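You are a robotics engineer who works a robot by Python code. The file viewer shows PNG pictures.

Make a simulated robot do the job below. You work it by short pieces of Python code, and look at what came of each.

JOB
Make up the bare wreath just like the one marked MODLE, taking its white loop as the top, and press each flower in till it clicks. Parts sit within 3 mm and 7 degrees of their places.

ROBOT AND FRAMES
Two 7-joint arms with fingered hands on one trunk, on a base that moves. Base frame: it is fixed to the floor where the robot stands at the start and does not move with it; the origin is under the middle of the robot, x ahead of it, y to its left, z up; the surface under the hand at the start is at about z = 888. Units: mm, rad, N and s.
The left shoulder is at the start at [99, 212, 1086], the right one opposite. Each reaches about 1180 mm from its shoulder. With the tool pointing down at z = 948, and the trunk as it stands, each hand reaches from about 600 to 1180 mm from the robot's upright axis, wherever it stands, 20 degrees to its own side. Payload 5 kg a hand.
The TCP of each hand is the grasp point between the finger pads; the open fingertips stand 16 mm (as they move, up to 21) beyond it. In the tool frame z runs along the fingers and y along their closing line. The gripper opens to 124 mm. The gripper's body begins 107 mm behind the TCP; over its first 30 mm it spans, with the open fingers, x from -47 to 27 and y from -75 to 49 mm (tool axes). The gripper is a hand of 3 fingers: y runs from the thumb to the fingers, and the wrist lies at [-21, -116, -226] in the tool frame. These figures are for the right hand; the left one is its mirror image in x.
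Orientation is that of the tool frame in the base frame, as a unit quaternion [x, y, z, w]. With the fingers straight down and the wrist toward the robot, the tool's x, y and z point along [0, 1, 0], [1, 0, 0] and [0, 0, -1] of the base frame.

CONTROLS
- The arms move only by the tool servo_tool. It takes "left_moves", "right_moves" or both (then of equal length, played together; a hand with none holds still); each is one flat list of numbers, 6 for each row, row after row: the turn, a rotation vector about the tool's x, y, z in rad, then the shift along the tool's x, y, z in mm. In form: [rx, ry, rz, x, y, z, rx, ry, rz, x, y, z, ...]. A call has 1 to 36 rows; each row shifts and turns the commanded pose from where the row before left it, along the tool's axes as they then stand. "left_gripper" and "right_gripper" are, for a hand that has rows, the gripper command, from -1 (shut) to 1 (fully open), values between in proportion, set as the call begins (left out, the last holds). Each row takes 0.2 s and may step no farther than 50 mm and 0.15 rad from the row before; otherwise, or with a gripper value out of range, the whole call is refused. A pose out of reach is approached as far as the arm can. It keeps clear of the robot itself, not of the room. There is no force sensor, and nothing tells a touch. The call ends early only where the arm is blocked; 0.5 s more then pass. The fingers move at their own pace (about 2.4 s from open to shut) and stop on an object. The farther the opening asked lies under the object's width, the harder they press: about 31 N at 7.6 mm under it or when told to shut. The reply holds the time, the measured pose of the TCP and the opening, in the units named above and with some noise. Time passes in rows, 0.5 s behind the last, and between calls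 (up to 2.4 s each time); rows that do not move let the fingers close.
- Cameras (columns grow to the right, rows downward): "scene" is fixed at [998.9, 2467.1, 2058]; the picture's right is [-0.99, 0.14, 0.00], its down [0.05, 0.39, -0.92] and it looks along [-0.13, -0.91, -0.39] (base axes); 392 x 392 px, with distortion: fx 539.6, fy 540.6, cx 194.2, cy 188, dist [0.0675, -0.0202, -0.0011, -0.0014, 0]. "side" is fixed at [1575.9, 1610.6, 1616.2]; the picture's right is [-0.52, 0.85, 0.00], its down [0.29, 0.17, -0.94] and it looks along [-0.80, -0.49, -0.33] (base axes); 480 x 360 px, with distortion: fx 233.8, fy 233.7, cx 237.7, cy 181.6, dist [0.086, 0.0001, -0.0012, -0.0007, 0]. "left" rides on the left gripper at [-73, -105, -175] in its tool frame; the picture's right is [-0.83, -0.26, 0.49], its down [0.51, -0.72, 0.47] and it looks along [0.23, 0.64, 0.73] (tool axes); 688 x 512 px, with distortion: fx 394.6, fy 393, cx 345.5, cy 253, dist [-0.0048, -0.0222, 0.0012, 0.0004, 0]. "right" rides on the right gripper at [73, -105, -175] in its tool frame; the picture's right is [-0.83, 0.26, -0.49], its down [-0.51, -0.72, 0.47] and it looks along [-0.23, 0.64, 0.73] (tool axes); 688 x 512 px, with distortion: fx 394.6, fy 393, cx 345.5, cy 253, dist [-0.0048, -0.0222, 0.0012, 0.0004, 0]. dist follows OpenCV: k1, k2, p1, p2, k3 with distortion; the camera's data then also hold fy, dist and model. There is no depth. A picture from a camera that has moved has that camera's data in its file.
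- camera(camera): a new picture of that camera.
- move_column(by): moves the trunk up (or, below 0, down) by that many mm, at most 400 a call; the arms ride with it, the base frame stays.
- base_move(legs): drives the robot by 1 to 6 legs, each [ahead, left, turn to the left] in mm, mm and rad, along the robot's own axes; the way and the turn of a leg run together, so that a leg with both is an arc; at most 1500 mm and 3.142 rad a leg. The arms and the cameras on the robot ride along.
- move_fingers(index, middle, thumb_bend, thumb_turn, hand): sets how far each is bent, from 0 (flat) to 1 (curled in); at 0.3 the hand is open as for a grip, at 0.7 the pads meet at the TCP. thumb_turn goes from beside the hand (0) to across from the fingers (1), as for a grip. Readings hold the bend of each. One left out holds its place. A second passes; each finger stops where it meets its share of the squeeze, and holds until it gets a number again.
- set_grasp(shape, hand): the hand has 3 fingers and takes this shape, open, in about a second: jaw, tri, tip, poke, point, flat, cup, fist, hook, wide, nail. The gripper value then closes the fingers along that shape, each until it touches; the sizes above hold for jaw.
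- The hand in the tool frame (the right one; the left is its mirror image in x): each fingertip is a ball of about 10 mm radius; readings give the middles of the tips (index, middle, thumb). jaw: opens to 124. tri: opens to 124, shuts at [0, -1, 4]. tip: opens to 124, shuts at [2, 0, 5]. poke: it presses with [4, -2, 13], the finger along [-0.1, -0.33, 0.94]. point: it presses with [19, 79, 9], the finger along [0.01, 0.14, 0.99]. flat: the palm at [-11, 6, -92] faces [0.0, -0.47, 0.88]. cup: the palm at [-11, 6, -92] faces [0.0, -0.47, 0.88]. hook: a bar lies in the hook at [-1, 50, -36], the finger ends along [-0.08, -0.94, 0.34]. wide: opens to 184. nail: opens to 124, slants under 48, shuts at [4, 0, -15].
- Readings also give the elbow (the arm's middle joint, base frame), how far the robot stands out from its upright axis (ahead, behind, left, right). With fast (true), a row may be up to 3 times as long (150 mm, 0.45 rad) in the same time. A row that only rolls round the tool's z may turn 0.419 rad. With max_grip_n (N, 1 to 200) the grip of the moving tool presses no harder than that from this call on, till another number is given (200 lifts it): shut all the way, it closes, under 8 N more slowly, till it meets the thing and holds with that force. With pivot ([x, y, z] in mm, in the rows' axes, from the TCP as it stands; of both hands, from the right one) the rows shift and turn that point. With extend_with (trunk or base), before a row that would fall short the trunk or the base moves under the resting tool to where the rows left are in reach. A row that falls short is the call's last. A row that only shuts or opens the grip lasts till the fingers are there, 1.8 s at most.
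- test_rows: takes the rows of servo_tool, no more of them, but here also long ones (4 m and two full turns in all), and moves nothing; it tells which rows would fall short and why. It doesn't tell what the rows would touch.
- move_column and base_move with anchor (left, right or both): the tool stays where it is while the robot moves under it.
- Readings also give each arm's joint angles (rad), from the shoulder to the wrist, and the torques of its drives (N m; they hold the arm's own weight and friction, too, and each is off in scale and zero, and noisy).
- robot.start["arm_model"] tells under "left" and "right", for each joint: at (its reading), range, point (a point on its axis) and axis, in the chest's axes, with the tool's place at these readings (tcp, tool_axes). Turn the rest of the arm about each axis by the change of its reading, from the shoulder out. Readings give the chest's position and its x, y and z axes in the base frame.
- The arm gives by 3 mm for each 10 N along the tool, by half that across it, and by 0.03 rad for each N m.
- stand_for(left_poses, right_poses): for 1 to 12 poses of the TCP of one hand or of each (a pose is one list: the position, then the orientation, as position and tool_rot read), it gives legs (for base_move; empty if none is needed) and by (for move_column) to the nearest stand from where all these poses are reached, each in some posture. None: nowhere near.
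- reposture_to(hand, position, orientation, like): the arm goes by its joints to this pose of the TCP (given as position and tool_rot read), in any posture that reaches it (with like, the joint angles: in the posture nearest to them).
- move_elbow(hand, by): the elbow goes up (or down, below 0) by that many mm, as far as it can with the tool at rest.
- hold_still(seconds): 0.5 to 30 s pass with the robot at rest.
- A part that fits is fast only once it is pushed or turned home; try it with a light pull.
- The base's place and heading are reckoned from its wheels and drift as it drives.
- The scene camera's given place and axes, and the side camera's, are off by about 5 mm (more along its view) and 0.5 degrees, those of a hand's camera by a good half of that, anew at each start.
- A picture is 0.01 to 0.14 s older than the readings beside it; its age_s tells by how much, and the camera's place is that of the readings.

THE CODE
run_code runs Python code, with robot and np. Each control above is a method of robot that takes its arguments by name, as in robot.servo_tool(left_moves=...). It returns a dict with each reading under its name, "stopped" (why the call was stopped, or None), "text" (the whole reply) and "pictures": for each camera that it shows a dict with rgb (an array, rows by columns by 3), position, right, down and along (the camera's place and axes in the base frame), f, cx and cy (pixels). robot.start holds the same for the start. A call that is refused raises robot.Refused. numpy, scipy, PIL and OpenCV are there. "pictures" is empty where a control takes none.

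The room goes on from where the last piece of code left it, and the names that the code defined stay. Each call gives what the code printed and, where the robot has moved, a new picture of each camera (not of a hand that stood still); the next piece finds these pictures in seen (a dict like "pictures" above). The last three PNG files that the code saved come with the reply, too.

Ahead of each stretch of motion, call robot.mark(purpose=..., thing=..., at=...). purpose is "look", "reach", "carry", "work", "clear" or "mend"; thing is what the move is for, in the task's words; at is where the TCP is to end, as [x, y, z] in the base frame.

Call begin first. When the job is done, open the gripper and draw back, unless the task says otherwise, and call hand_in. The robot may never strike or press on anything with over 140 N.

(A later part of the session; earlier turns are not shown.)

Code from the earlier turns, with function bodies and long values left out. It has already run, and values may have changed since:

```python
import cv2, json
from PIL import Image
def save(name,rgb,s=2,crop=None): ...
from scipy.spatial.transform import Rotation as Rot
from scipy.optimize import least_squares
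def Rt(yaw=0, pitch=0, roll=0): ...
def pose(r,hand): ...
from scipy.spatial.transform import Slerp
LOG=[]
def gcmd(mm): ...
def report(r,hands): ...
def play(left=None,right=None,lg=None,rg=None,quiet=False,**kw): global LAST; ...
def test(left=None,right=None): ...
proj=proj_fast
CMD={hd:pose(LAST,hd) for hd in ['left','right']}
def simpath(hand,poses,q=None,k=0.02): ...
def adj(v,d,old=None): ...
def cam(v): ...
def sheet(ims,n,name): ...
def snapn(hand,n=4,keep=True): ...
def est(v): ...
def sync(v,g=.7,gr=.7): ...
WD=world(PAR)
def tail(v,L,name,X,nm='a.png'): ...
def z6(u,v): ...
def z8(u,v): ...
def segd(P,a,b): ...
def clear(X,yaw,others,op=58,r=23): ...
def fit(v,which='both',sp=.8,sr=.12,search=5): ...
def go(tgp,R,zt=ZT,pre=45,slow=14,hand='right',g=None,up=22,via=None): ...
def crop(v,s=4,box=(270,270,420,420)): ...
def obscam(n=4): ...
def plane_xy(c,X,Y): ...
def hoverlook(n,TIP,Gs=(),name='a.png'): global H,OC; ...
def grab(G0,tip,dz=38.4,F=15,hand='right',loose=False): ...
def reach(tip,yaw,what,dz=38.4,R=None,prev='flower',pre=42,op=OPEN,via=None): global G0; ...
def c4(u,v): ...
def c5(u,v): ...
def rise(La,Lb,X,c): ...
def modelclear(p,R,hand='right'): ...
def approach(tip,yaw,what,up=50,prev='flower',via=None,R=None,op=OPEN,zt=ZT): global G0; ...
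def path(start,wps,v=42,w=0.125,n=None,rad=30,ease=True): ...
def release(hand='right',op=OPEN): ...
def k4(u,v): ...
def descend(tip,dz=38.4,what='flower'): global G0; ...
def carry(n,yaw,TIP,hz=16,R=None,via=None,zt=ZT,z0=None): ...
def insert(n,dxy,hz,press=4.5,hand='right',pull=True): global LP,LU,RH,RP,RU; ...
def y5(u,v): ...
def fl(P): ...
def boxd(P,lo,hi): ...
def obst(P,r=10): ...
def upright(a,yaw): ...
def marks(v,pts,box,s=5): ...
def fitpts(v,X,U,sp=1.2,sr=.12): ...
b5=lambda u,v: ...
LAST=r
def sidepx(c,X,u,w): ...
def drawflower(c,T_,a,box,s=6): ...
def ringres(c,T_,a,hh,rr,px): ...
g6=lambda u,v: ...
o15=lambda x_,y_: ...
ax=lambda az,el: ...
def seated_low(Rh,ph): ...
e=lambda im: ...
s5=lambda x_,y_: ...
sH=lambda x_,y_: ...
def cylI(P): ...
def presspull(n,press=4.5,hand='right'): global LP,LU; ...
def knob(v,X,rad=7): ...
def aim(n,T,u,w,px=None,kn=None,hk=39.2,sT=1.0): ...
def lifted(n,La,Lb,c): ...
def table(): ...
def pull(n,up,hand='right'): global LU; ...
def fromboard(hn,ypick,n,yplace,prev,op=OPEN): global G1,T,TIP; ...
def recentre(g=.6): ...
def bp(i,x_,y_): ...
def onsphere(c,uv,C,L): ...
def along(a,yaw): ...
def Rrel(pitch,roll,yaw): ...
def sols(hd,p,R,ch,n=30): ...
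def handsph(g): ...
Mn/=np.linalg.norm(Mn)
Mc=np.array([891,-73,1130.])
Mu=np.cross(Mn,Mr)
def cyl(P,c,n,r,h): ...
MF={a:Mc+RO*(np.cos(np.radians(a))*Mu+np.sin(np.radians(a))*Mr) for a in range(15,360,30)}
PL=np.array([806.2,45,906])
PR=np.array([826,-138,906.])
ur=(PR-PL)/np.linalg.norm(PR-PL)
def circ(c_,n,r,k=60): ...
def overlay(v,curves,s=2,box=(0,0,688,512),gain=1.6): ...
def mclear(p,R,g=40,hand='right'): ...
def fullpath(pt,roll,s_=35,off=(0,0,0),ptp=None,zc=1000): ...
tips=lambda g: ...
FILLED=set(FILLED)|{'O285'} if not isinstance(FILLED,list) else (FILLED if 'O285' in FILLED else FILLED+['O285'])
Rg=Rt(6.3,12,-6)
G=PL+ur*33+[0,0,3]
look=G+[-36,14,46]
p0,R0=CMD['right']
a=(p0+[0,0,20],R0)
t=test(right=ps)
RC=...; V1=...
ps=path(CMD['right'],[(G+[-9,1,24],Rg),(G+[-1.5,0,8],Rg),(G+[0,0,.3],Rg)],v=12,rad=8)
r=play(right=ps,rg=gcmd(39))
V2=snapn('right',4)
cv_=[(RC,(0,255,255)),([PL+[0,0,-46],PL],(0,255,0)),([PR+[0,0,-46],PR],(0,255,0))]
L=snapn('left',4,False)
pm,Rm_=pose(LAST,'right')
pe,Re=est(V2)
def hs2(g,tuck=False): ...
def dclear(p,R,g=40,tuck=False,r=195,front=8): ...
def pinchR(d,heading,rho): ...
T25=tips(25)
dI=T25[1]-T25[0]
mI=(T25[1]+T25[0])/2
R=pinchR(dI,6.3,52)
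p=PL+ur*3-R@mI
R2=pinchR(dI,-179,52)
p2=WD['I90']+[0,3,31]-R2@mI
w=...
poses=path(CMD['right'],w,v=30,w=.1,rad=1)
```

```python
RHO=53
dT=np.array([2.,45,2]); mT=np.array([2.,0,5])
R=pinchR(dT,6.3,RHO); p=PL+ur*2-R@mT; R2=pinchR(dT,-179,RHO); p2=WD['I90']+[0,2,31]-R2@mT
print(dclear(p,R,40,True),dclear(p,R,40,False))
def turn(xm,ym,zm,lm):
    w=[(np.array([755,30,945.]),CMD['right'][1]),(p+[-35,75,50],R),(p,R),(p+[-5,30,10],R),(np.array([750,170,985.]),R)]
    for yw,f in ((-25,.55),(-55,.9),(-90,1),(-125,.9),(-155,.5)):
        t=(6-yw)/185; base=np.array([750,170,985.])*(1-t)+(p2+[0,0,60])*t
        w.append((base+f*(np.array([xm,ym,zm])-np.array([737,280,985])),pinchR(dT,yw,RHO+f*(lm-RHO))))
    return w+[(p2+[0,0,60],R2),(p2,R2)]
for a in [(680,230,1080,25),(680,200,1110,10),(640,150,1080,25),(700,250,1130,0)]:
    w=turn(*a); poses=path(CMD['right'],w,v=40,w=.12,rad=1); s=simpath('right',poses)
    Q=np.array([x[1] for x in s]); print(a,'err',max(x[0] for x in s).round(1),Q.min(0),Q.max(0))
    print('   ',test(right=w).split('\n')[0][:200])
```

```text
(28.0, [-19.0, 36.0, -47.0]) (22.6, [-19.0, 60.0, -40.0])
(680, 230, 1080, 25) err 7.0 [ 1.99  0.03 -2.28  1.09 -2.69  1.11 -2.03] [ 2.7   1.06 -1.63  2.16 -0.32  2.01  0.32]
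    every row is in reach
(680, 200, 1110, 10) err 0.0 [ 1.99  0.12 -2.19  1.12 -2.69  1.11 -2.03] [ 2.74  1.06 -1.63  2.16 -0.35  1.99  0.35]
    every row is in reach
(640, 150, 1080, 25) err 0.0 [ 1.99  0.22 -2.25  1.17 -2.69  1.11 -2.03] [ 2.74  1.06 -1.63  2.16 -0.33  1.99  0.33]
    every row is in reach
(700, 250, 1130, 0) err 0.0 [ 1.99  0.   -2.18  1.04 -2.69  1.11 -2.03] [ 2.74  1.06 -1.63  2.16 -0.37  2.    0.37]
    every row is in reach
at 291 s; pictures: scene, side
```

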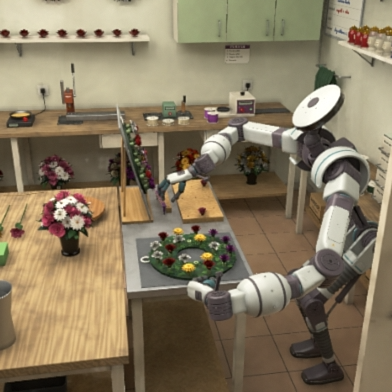

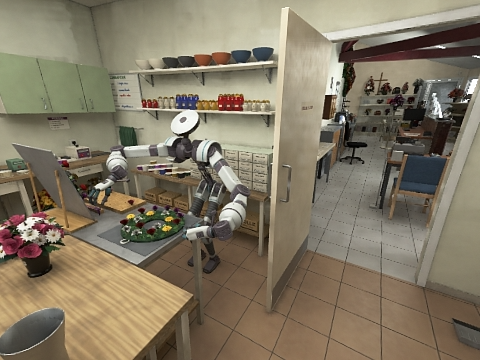

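```python
RHO=49
R=pinchR(dT,6.3,RHO); p=PL+ur*2-R@mT; print(dclear(p,R,40,True),dclear(p,R,40,False))
P1=p+[-28,78,46]; p0,R0=CMD['right']
mid=Slerp([0,1],Rot.from_matrix([R0,R]))(.2).as_matrix()
ps=path(CMD['right'],[(p0+[-22,16,10],mid),(P1,R)],v=26,w=.11,rad=20)
print(len(ps),[dclear(a,b,34)[0] for a,b in ps],dclear(P1,R,124))
t=test(right=ps); print(t[:60])
if 'every row' in t:
    robot.mark(purpose='mend',thing='SOUVENIR ribbon, reach from the side after the hand met the model',at=P1.tolist())
    r=play(right=ps)
    if not r['stopped']:
        robot.mark(purpose='reach',thing='SOUVENIR ribbon',at=p.tolist())
        LAST=r=robot.set_grasp(shape='tip',hand='right'); LOG.append(r); print(r['right_fingertips'],r['right_bend'],r['right_finger_gap'],r['stopped']); report(r,['right'])
    V3=snapn('right',4); print(fit(V3,'both').keys(),V3.get('d'),V3.get('rms')); print(est(V3)[0]-CMD['right'][0])
    Image.fromarray(overlay(V3,cv_,2,(0,0,688,512),1.2)).save('a.png')
    L=snapn('left',4,False); save('b.png',L['rgb'],4,(470,60,688,280))
```

```text
(23.5, [-20.0, 38.0, -64.0]) (19.3, [-19.0, 60.0, -40.0])
9 [5.1, 14.6, 15.7, 13.6, 18.1, 28.1, 40.9, 50.5, 54.1] (47.2, [-17.0, 82.0, -10.0])
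every row is in reach
right fingertips at the last pose, as 
right pos [783.9 123.  955.6] err [ 6.06 -0.42 -1.18] roterr [-0.17  2.23  0.48] gap 32.3 q [2.27, 0.45, -1.94, 1.84, -2.41, 1.75, -2.13]
t 293.8 stopped None
[[0.8, 69.9, 3.2], [-12.8, -5.3, -53.5], [0.3, -71.8, 1.5]] [0.31, 0.91, 0.34, 0.98] 110.3 None
right pos [784.  123.2 955.7] err [ 6.16 -0.22 -1.08] roterr [0.15 2.28 0.57] gap 110.3 q [2.27, 0.45, -1.94, 1.84, -2.41, 1.75, -2.13]
t 294.7 stopped None
dict_keys(['H00']) [-0.4  -0.72  0.15  0.05 -0.02  0.04] 0.007893239077381344
[ 6.44  0.33 -2.3 ]
at 296 s; pictures: scene, right, side, a.png, b.png
```

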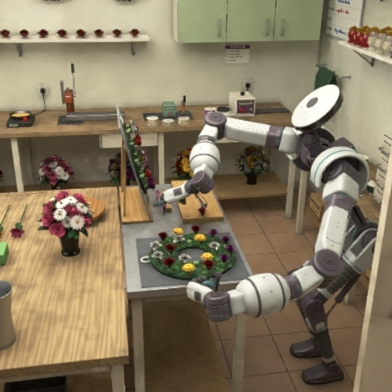

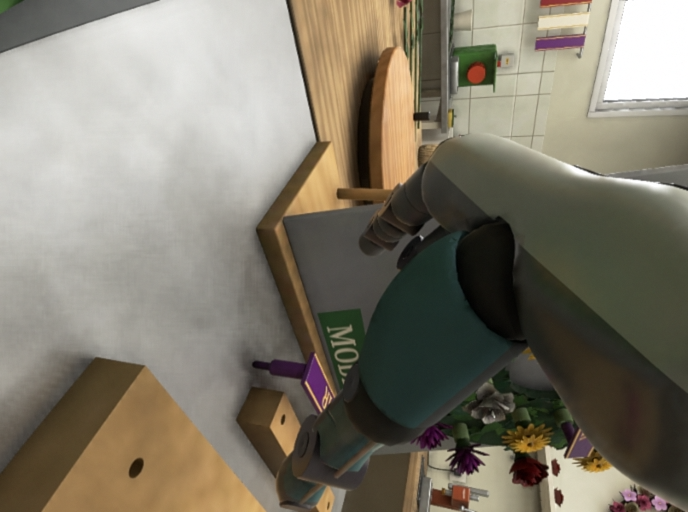

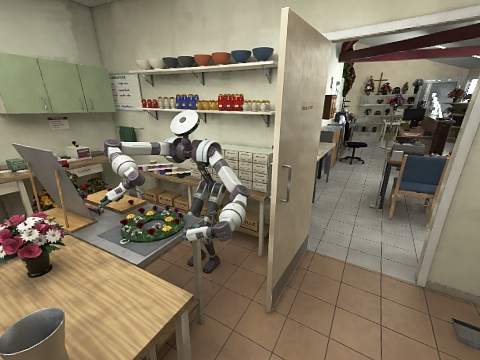

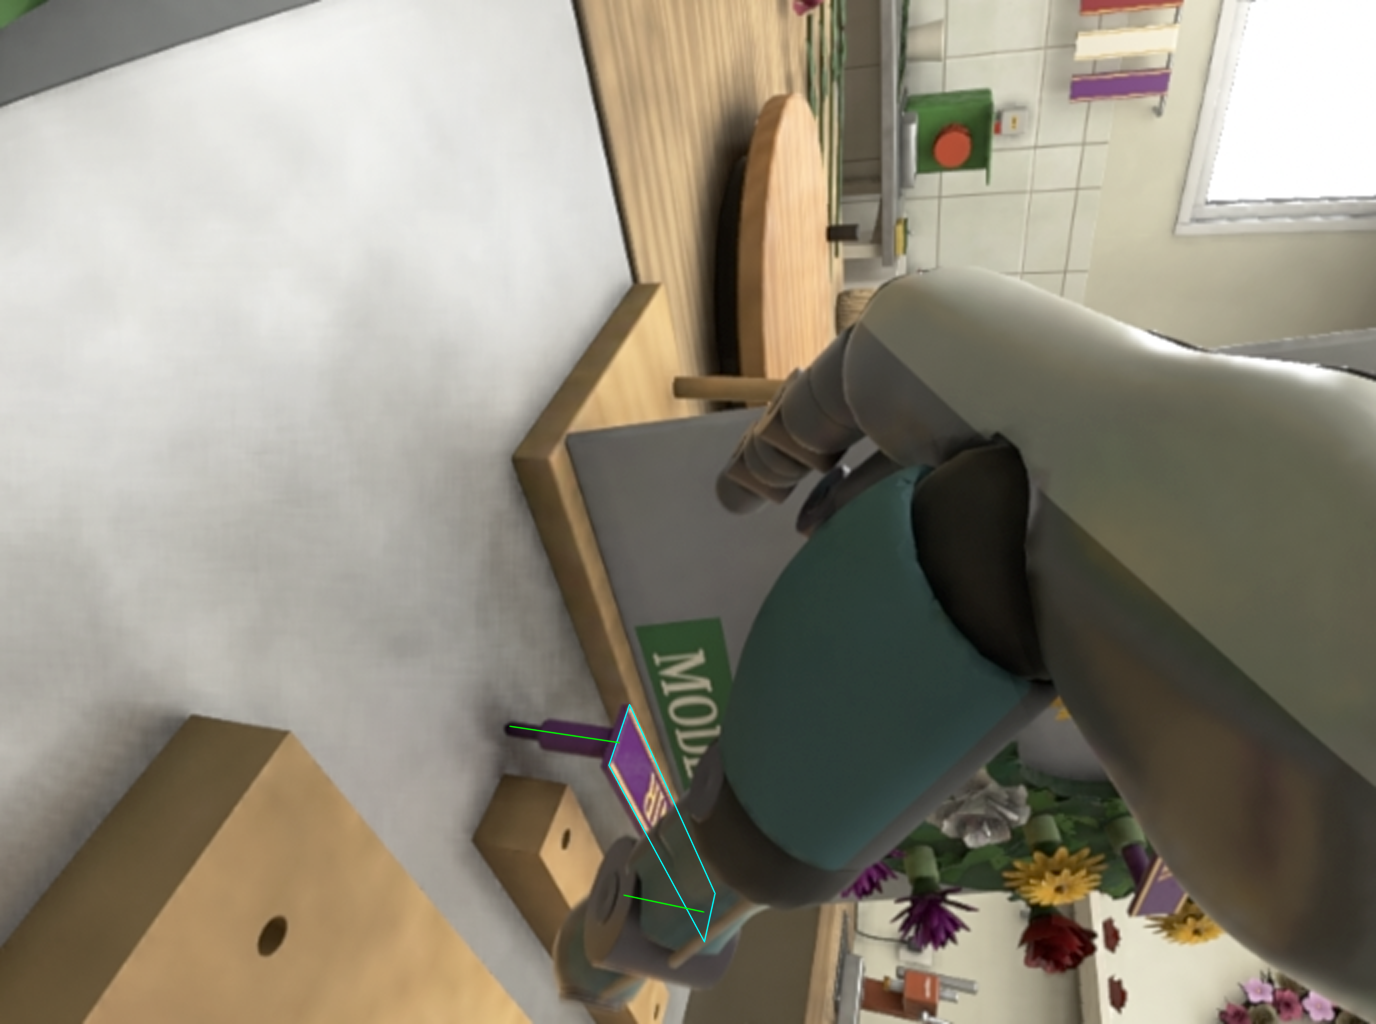

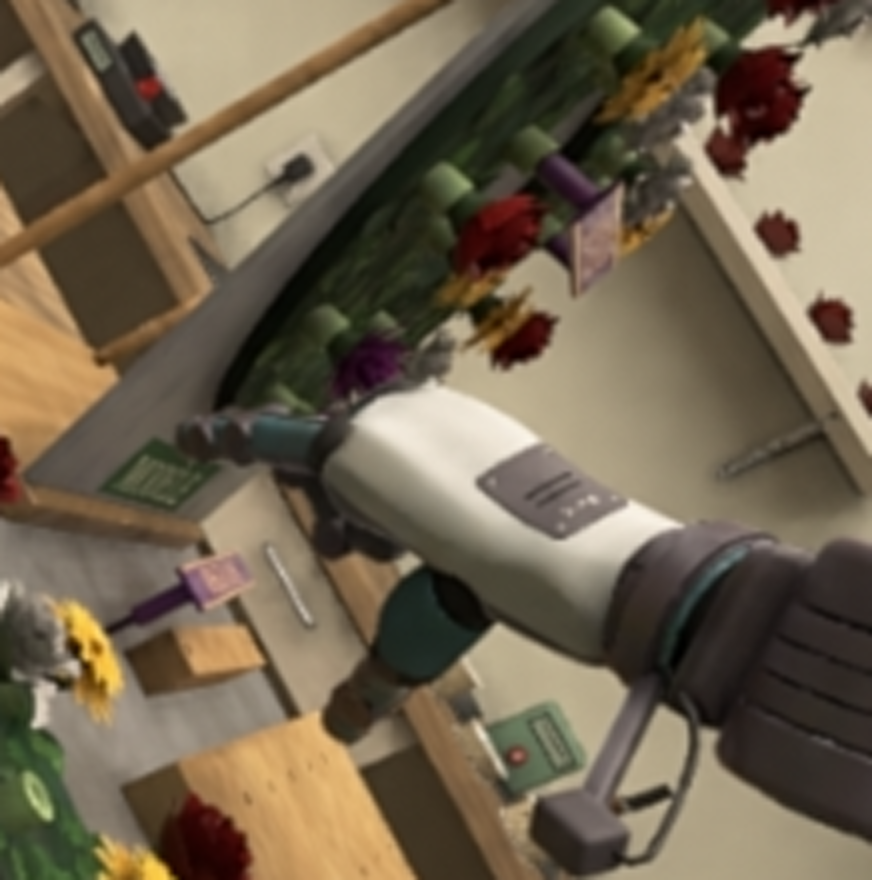

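```python
pm,Rm_=pose(LAST,'right'); pe,Re=est(V3); CMD['right']=((pm+pe)/2,Re)
dT=np.array([1.5,45,1.5]); mT=np.array([1.7,-.5,4.7])
R=pinchR(dT,6.3,RHO); p=PL+ur*2-R@mT
P2=p-ur*27+[0,0,1]
ps=path(CMD['right'],[(p-ur*50+[-3,0,10],R),(P2,R)],n=9,rad=15)
print([dclear(a,b,70,True)[0] for a,b in ps],[a.round() for a,b in ps])
robot.mark(purpose='reach',thing='SOUVENIR ribbon',at=p.tolist())
r=play(right=ps,rg=gcmd(42)); print(r['right_fingertips'],r['right_bend'])
V4=snapn('right',4); print(fit(V4,'both').keys(),V4.get('d'),V4.get('rms')); print(est(V4)[0]-CMD['right'][0])
Image.fromarray(overlay(V4,cv_,5,(210,230,450,450),1.2)).save('a.png')
L=snapn('left',4,False); save('b.png',L['rgb'],8,(480,120,620,250))
```

```text
[58.1, 56.2, 54.9, 54.1, 52.8, 50.3, 46.4, 43.5, 42.3] [array([786., 120., 951.]), array([788., 115., 944.]), array([791., 109., 937.]), array([794., 103., 930.]), array([797.,  97., 924.]), array([799.,  89., 918.]), array([801.,  81., 915.]), array([803.,  75., 912.]), array([804.,  72., 911.])]
right pos [803.2  70.3 910.6] err [-0.33 -2.   -0.79] roterr [-0.14  0.02 -0.02] gap 41.6 q [2.23, 0.52, -2.0, 1.83, -2.5, 1.68, -2.11]
t 297.8 stopped None
[[0.5, 28.1, 4.7], [-13.7, -3.6, -58.0], [-0.3, -31.8, 2.0]] [0.57, 0.93, 0.56, 1.0]
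dict_keys([]) None None
[-0.25 -1.46 -0.59]
at 298 s; pictures: scene, right, side, a.png, b.png
```

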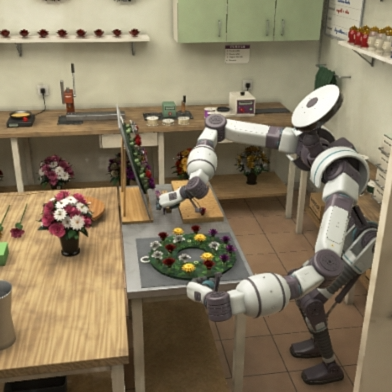

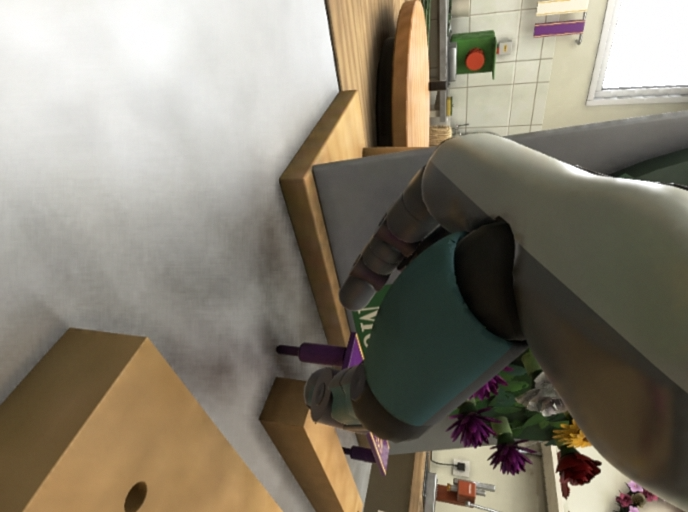

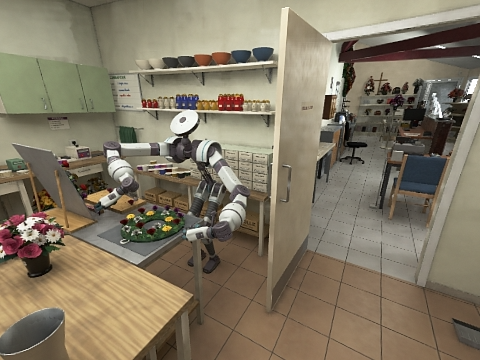

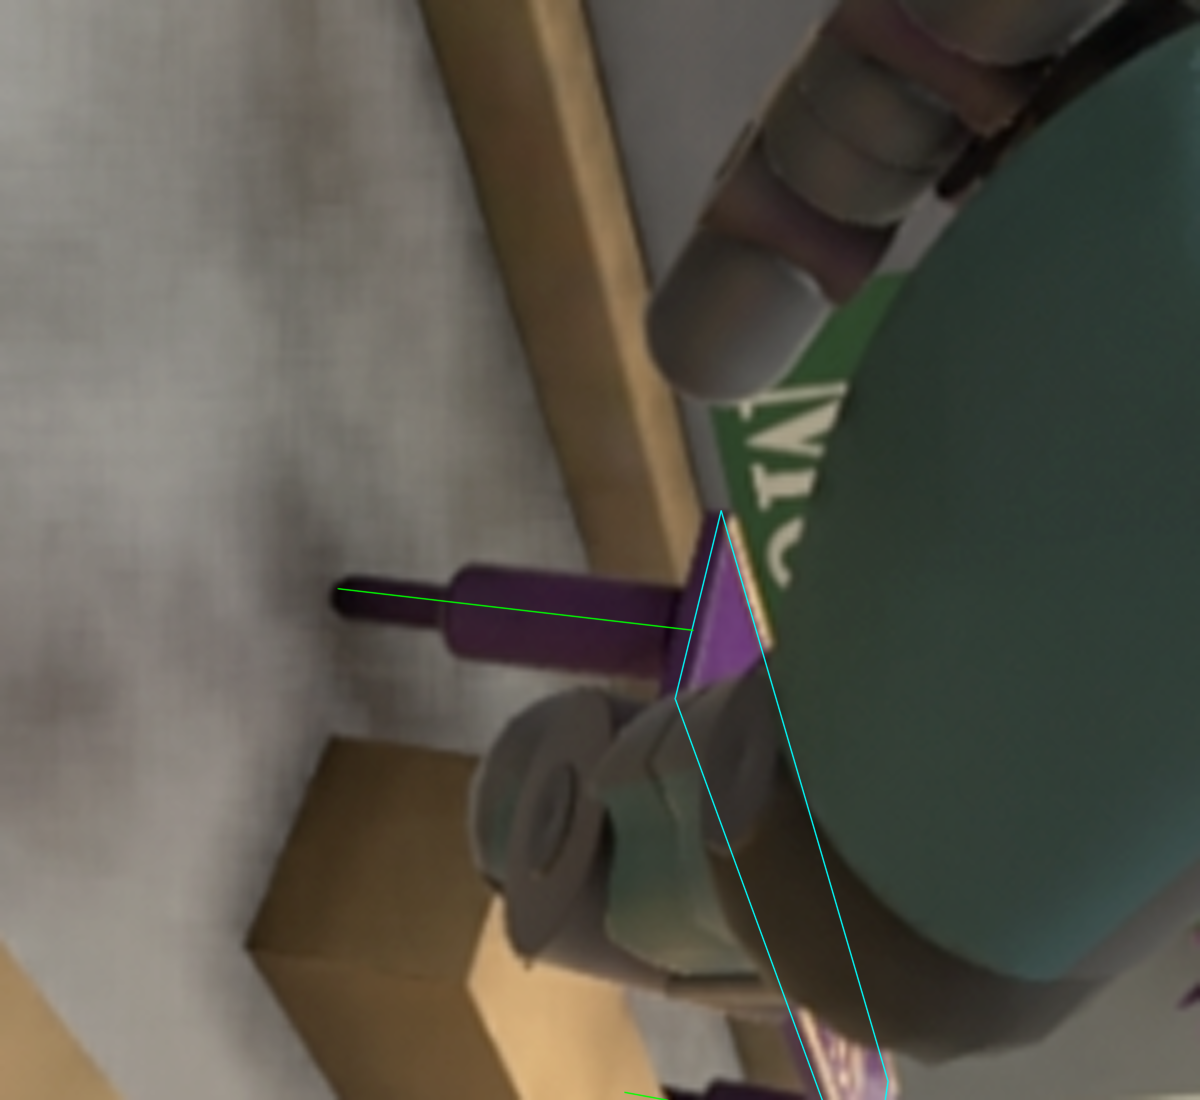

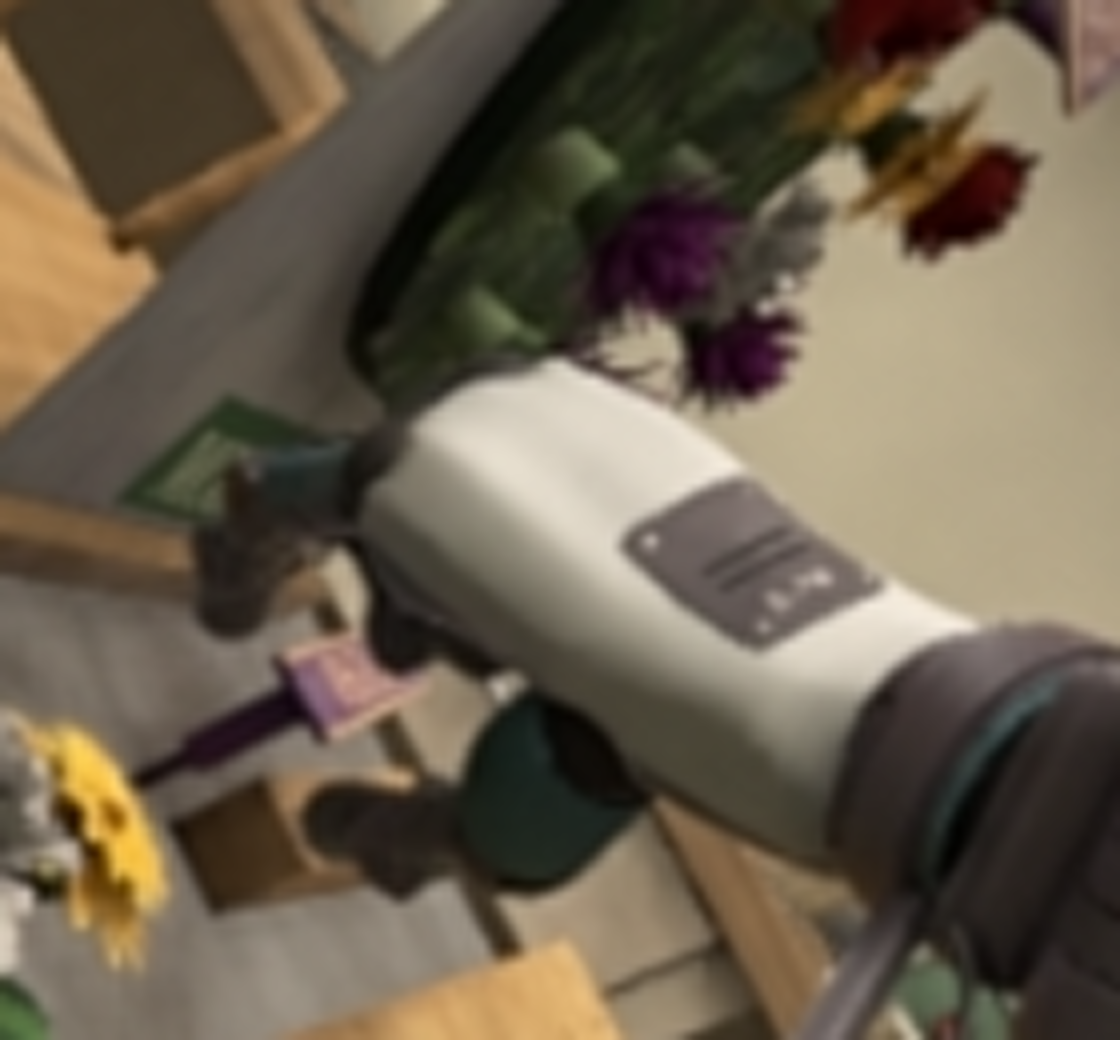

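```python
def gridcrop(v,box,s,gain=1.5,step=10):
    a=cv2.resize(np.clip(255*(v['rgb'][box[1]:box[3],box[0]:box[2]]/255.)**(1/gain),0,255).astype(np.uint8),None,fx=s,fy=s,interpolation=cv2.INTER_CUBIC)
    for u in range(-(-box[0]//step)*step,box[2],step):
        x=int((u-box[0]+.5)*s); cv2.putText(a,str(u),(x-12,12),0,.38,(0,255,255),1)
        for w in range(-(-box[1]//step)*step,box[3],step): cv2.circle(a,(x,int((w-box[1]+.5)*s)),1,(0,255,255),-1)
    for w in range(-(-box[1]//step)*step,box[3],step): cv2.putText(a,str(w),(0,int((w-box[1]+.5)*s)+4),0,.38,(0,255,255),1)
    return a
sheet([gridcrop(V1,(245,280,345,365),7),gridcrop(V2,(238,278,338,363),7),gridcrop(V3,(245,335,345,420),7),gridcrop(V4,(270,305,370,390),7)],2,'a.png')
sheet([gridcrop(V1,(425,395,505,460),8),gridcrop(V2,(432,400,512,465),8),gridcrop(V4,(330,420,410,485),8)],2,'b.png')
```

```text
at 298 s; pictures: a.png, b.png
```

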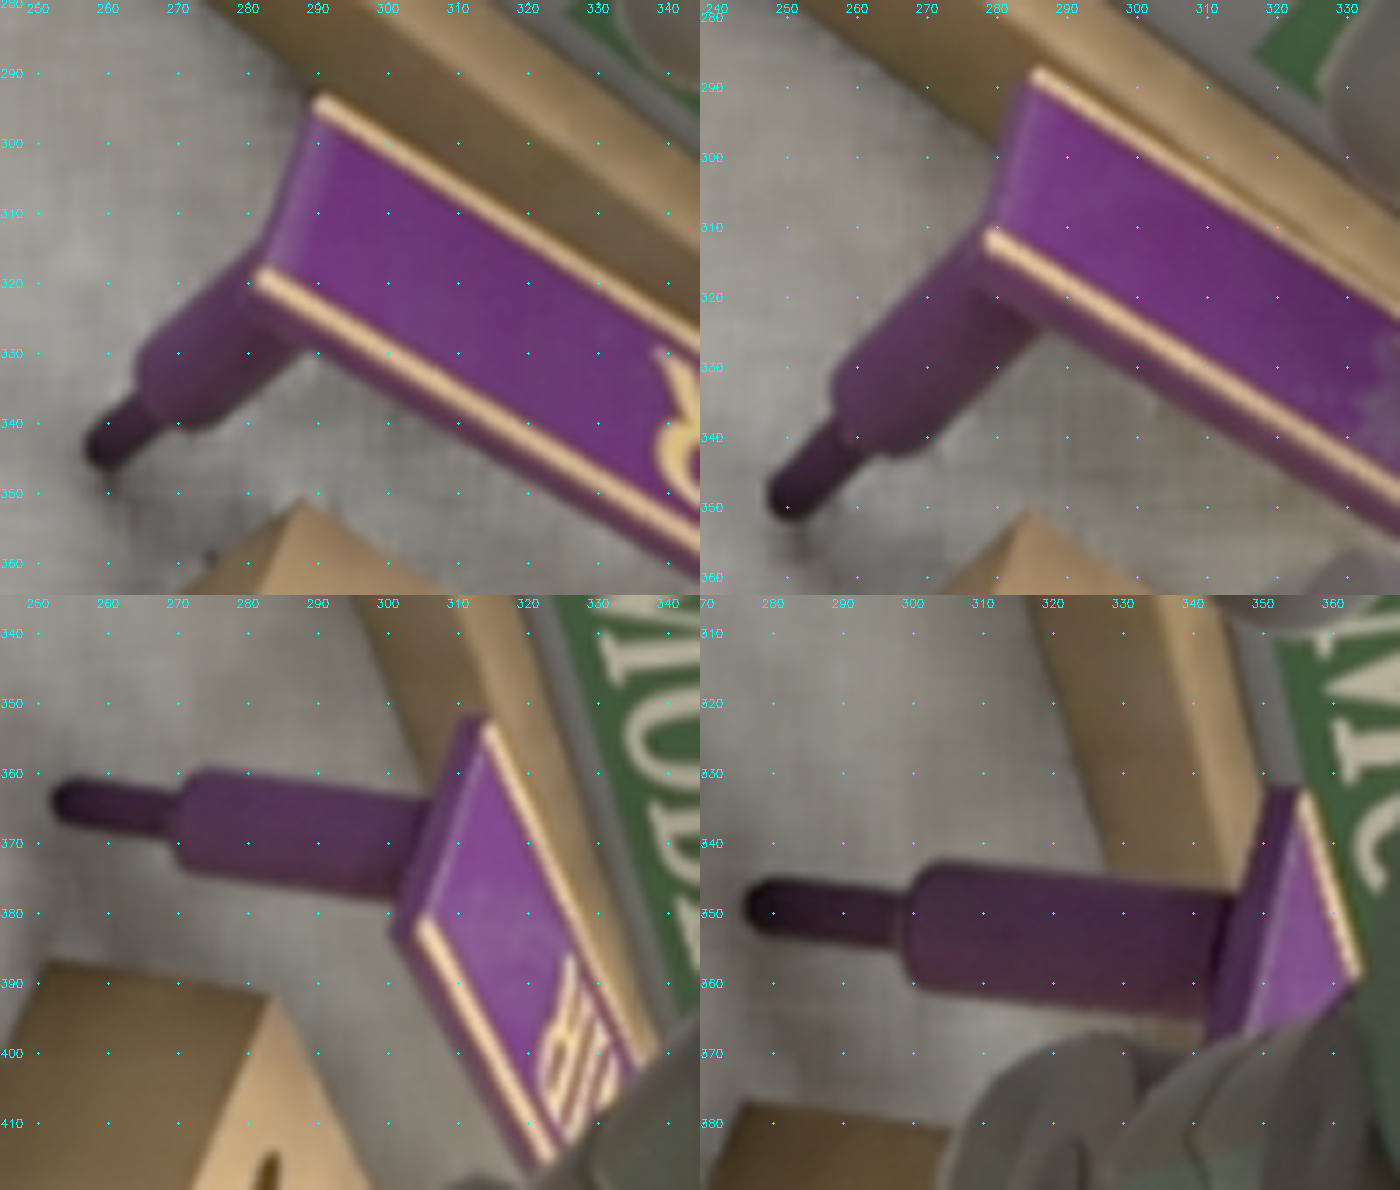

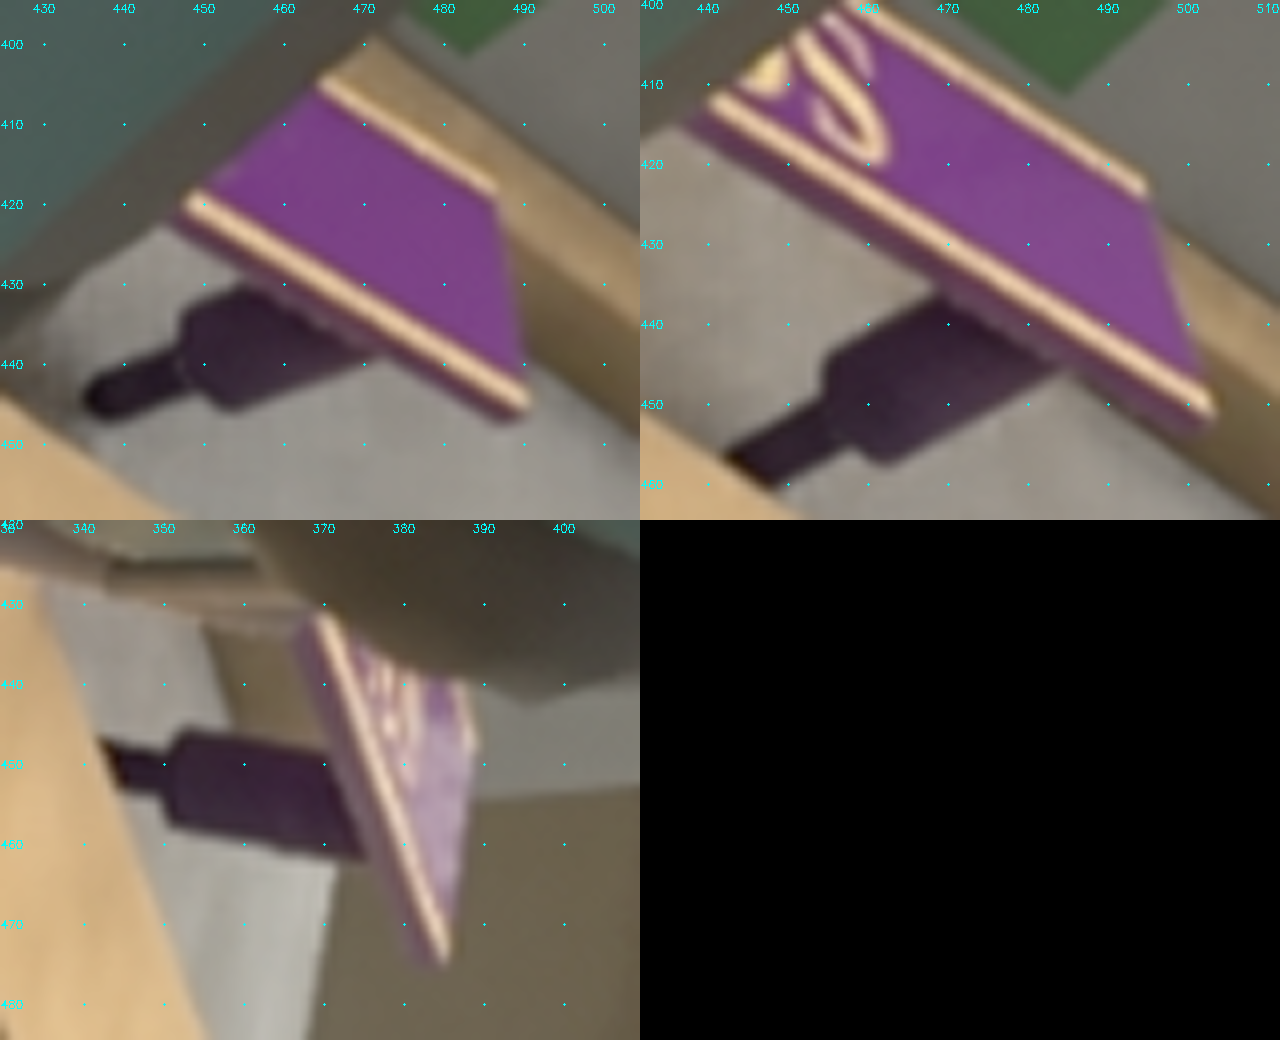

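```python
OBS=[(V1,dict(fL=(289.8,293.6),nL=(281.3,318.8),tL=(259.8,343.3),pL=(270,335),fR=(486.7,418.5),nR=(490.3,444.8),tR=(437.5,444.4),pR=(450.5,439.2))),
(V2,dict(fL=(285,287.8),nL=(278.3,311.2),tL=(250.5,348.3),pL=(262.5,336.5),fR=(495,423.7),nR=(503.2,451.2),pR=(458.5,450.8))),
(V3,dict(fL=(314,352.8),nL=(304.9,380.6),tL=(255.2,364),pL=(273,366.5),bnL=(300,382.5),bfL=(311,351.5))),
(V4,dict(fL=(355.8,332.6),tL=(280,348.9),pL=(303,351.7),bfL=(350.7,331.6),fR=(388.7,448),nR=(385.2,474.8),pR=(351.8,451.5)))]
def rpts(dm):
    Ls,Ws,Lp,Wp,T,Dp,Dt=dm; o={}
    for e_,sy in (('L',1),('R',-1)):
        o['f'+e_]=(Ws,sy*Ls,0); o['n'+e_]=(-Ws,sy*Ls,0); o['t'+e_]=(0,sy*92,-Dt); o['p'+e_]=(0,sy*92,-Dp); o['bn'+e_]=(-Wp,sy*Lp,-T); o['bf'+e_]=(Wp,sy*Lp,-T)
    return {k:np.array(v,float) for k,v in o.items()}
def res(x):
    Rr_=Rot.from_rotvec(np.radians(x[3:6])).as_matrix(); M=rpts(x[6:13]); o=[]
    for i,(v,ob) in enumerate(OBS):
        d=x[13+6*i:19+6*i]; c=adj(cam(v),d)
        o+=[((proj(c,np.array([M[k] for k in ob])@Rr_.T+x[:3])-np.array(list(ob.values())))/.4).ravel(),d/[1,1,1,.15,.15,.15]]
    return np.concatenate(o)
s=least_squares(res,np.r_[816,-46,909,0,0,6.3,99,11,100,12.5,4,33,45,np.zeros(24)]); x=s.x
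print(x[:13]); print(x[13:].reshape(4,6)); print(np.abs(s.fun).max(),np.sqrt((s.fun**2).mean()))
DM=x[6:13].copy(); RB=(x[:3].copy(),Rot.from_rotvec(np.radians(x[3:6])).as_matrix()); RM=rpts(DM)
print({k:(RB[1]@v_+RB[0]).round(1) for k,v_ in RM.items()})
V4['fit']=adj(cam(V4),x[31:37]); print(est(V4)[0]-CMD['right'][0],np.degrees(Rot.from_matrix(est(V4)[1]@CMD['right'][1].T).as_rotvec()))
pe,Re=est(V4); tp=np.array(LAST['right_fingertips'])@Re.T+pe; print('tips in ribbon frame',(tp-RB[0])@RB[1])
def tipc(v,tl,rr=10):
    pe,Re=est(v); c=cam(v); o=[]
    for t_ in tl:
        X=Re@np.array(t_)+pe; n=X-c['position']; n/=np.linalg.norm(n); o.append((circ(X,n,rr),(255,255,0)))
    return o
Image.fromarray(overlay(V4,tipc(V4,[LAST['right_fingertips'][i] for i in (0,2)]),6,(260,260,420,440),1.5)).save('a.png')
```

```text
[815.09 -45.76 909.61   0.05   0.36   6.34 100.39  11.35  99.32  12.53   3.64  32.68  47.52]
[[ 0.08 -0.3  -0.39 -0.06  0.09  0.  ]
 [-0.    0.25  1.15 -0.01  0.01  0.03]
 [ 0.4   0.13 -0.48  0.    0.01  0.01]
 [-0.41  0.22 -0.26  0.06 -0.03 -0.02]]
1.7541535979179912 0.6118727786199347
{'fL': array([815.3,  55.3, 909.7]), 'nL': array([792.7,  52.8, 909.8]), 'tL': array([804.6,  45.7, 862.2]), 'pL': array([804.7,  45.7, 877. ]), 'bnL': array([791.6,  51.6, 906.2]), 'bfL': array([816.6,  54.3, 906. ]), 'fR': array([ 837.4, -144.3,  909.4]), 'nR': array([ 814.9, -146.8,  909.5]), 'tR': array([ 824.9, -137.2,  862. ]), 'pR': array([ 825. , -137.2,  876.8]), 'bnR': array([ 813.6, -145.9,  905.9]), 'bfR': array([ 838.5, -143.1,  905.8])}
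[-0.54 -1.25 -1.02] [-0.08  0.19  0.01]
tips in ribbon frame [[ 29.11 114.29  -1.44]
 [ -5.24 152.29  48.7 ]
 [-30.84 115.63  -2.05]]
at 298 s; pictures: a.png
```

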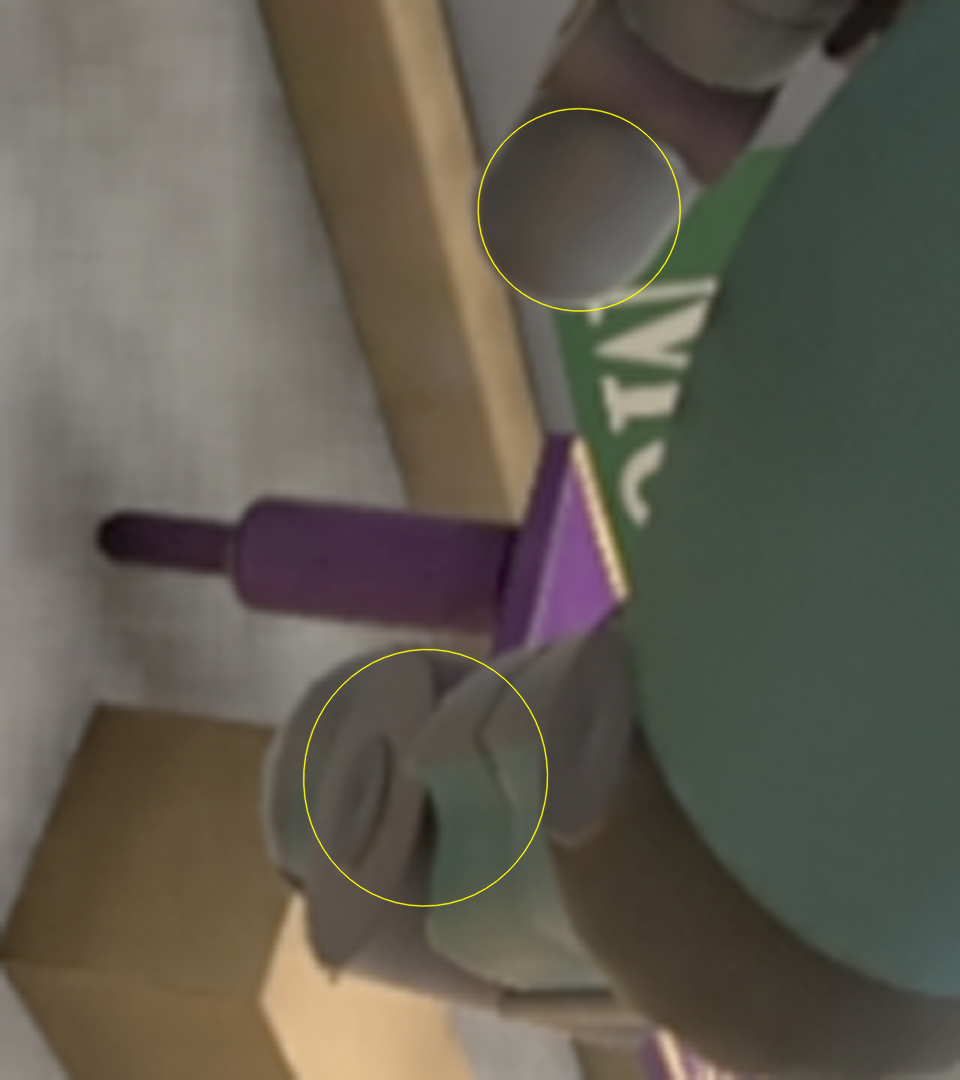

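```python
p0,R0=CMD['right']
tg=p0+RB[1]@[0.9,-26,0.1]
ps=path(CMD['right'],[(tg,R0)],n=5); print(dclear(tg,R0,42,True))
robot.mark(purpose='reach',thing='SOUVENIR ribbon',at=tg.tolist())
r=play(right=ps); print(r['right_fingertips'])
V5=snapn('right',4)
Image.fromarray(np.hstack([gridcrop(V5,(270,290,390,400),6),gridcrop(V5,(330,390,450,500),6)])).save('a.png')
def rcurves(RBp):
    t,Rr_=RBp; M=RM; f=lambda a:np.array(a)@Rr_.T+t
    return [(f([M['fL'],M['fR']]),(0,255,255)),(f([M['nL'],M['nR']]),(0,255,255)),(f([M['fL'],M['nL']]),(0,255,255)),(f([M['fR'],M['nR']]),(0,255,255)),(f([M['tL'],M['pL']]),(0,255,0)),(f([M['tR'],M['pR']]),(0,255,0))]
Image.fromarray(overlay(V5,rcurves(RB),5,(250,260,450,490),1.5)).save('b.png')
pe,Re=est(V5); print((np.array(r['right_fingertips'])@Re.T+pe-RB[0])@RB[1])
```

```text
(23.6, [-20.0, 38.0, -64.0])
right pos [807.8  46.5 909.4] err [ 0.51 -0.06 -2.05] roterr [-0.14  0.02 -0.02] gap 43.7 q [2.24, 0.56, -2.01, 1.83, -2.52, 1.64, -2.13]
t 299.6 stopped None
[[0.9, 29.9, 5.7], [-13.3, -3.4, -57.2], [-0.3, -31.8, 2.0]]
[[ 32.7   88.61  -2.67]
 [ -3.26 126.82  47.47]
 [-29.09  90.53  -2.49]]
at 300 s; pictures: scene, right, side, a.png, b.png
```

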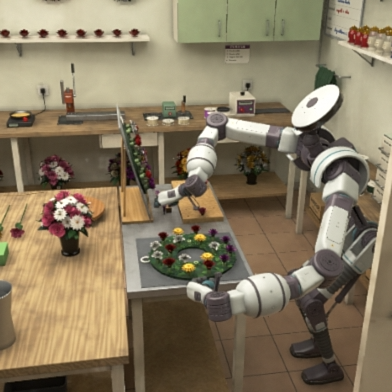

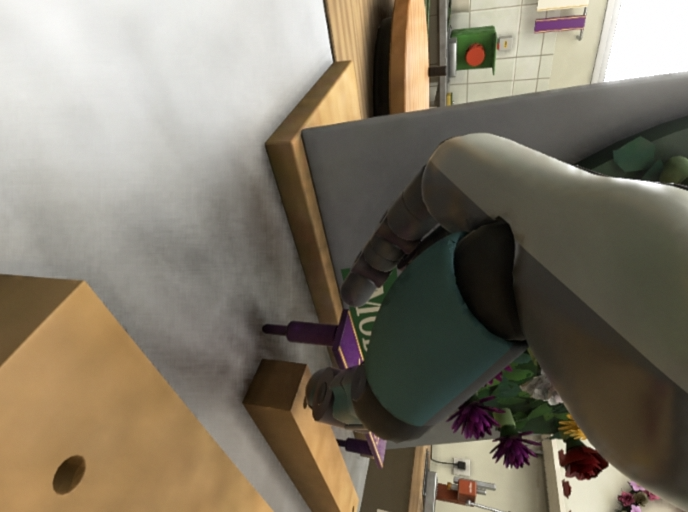

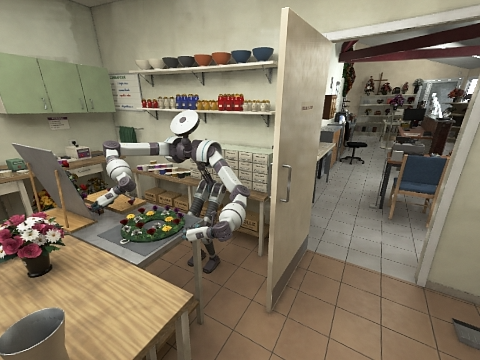

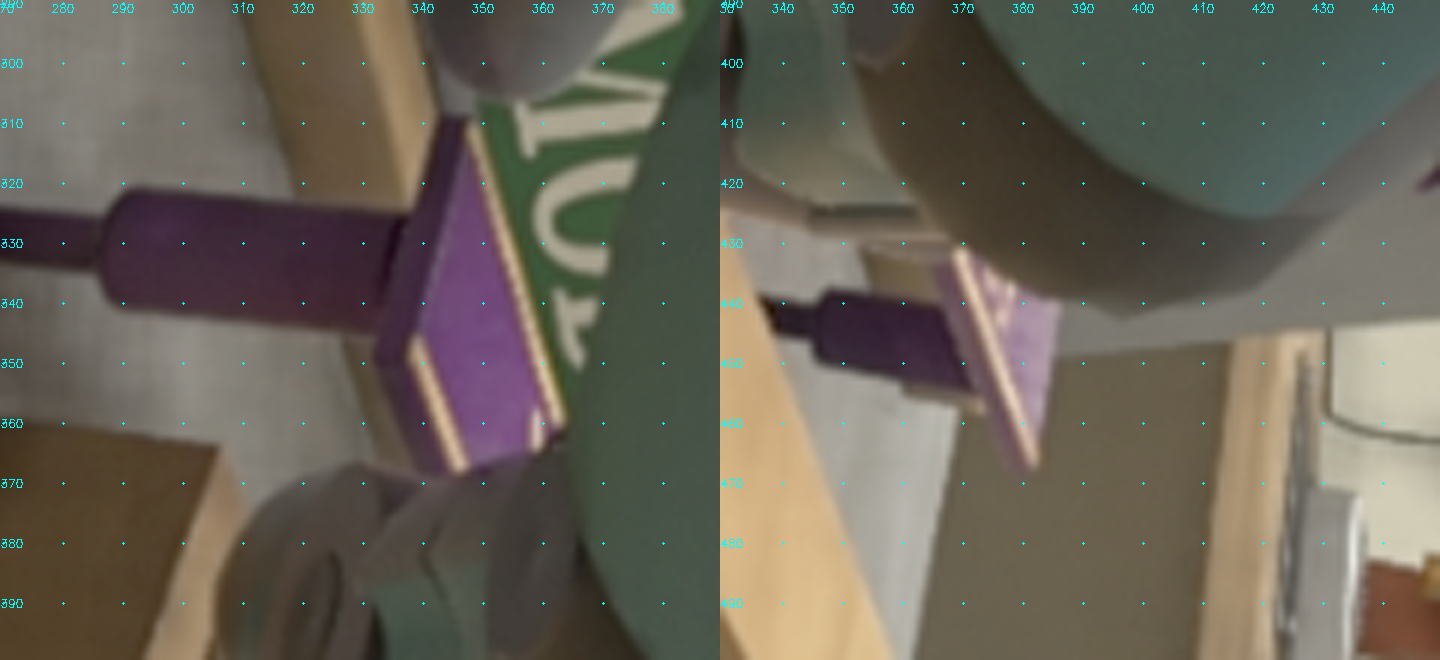

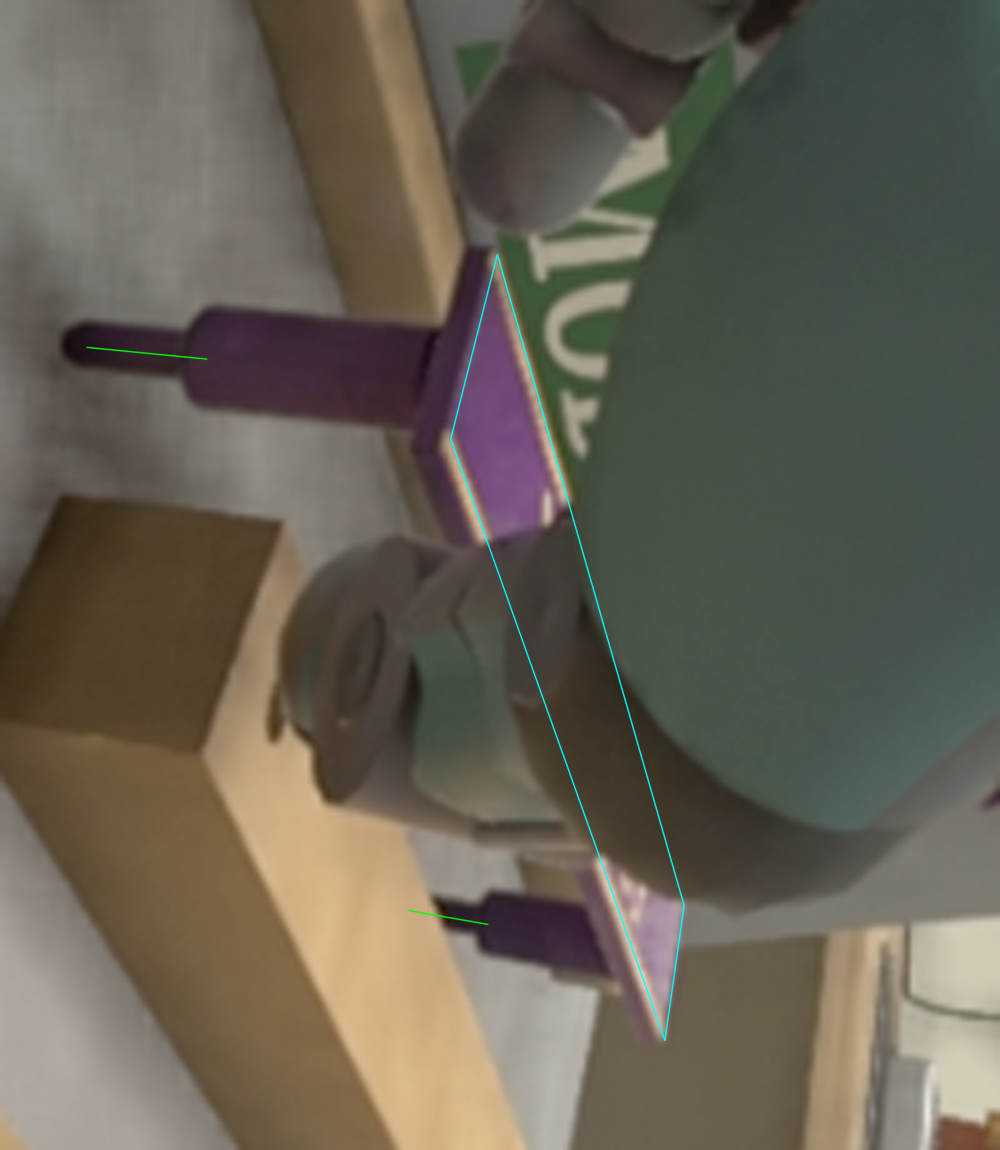

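```python
robot.mark(purpose='reach',thing='SOUVENIR ribbon',at=CMD['right'][0].tolist())
r=play(right=[CMD['right']],rg=-1,max_grip_n=27); print(r['right_fingertips'],r['right_bend'])
V6=snapn('right',4)
Image.fromarray(overlay(V6,rcurves(RB),5,(250,260,450,490),1.5)).save('a.png')
L=snapn('left',4,False); save('b.png',L['rgb'],8,(480,120,620,250))
pe,Re=est(V6); print((np.array(r['right_fingertips'])@Re.T+pe-RB[0])@RB[1])
```

```text
right pos [807.   46.1 911.2] err [-0.29 -0.46 -0.25] roterr [-0.14  0.02 -0.02] gap 24.8 q [2.24, 0.56, -2.01, 1.84, -2.52, 1.65, -2.13]
t 301.1 stopped None
[[3.3, 18.6, 5.1], [-13.3, -3.5, -60.3], [-0.2, -20.9, 2.1]] [0.64, 0.94, 0.62, 1.0]
[[ 20.59  89.59  -3.82]
 [ -4.34 128.16  50.32]
 [-19.09  89.54  -1.24]]
at 301 s; pictures: scene, right, side, a.png, b.png
```

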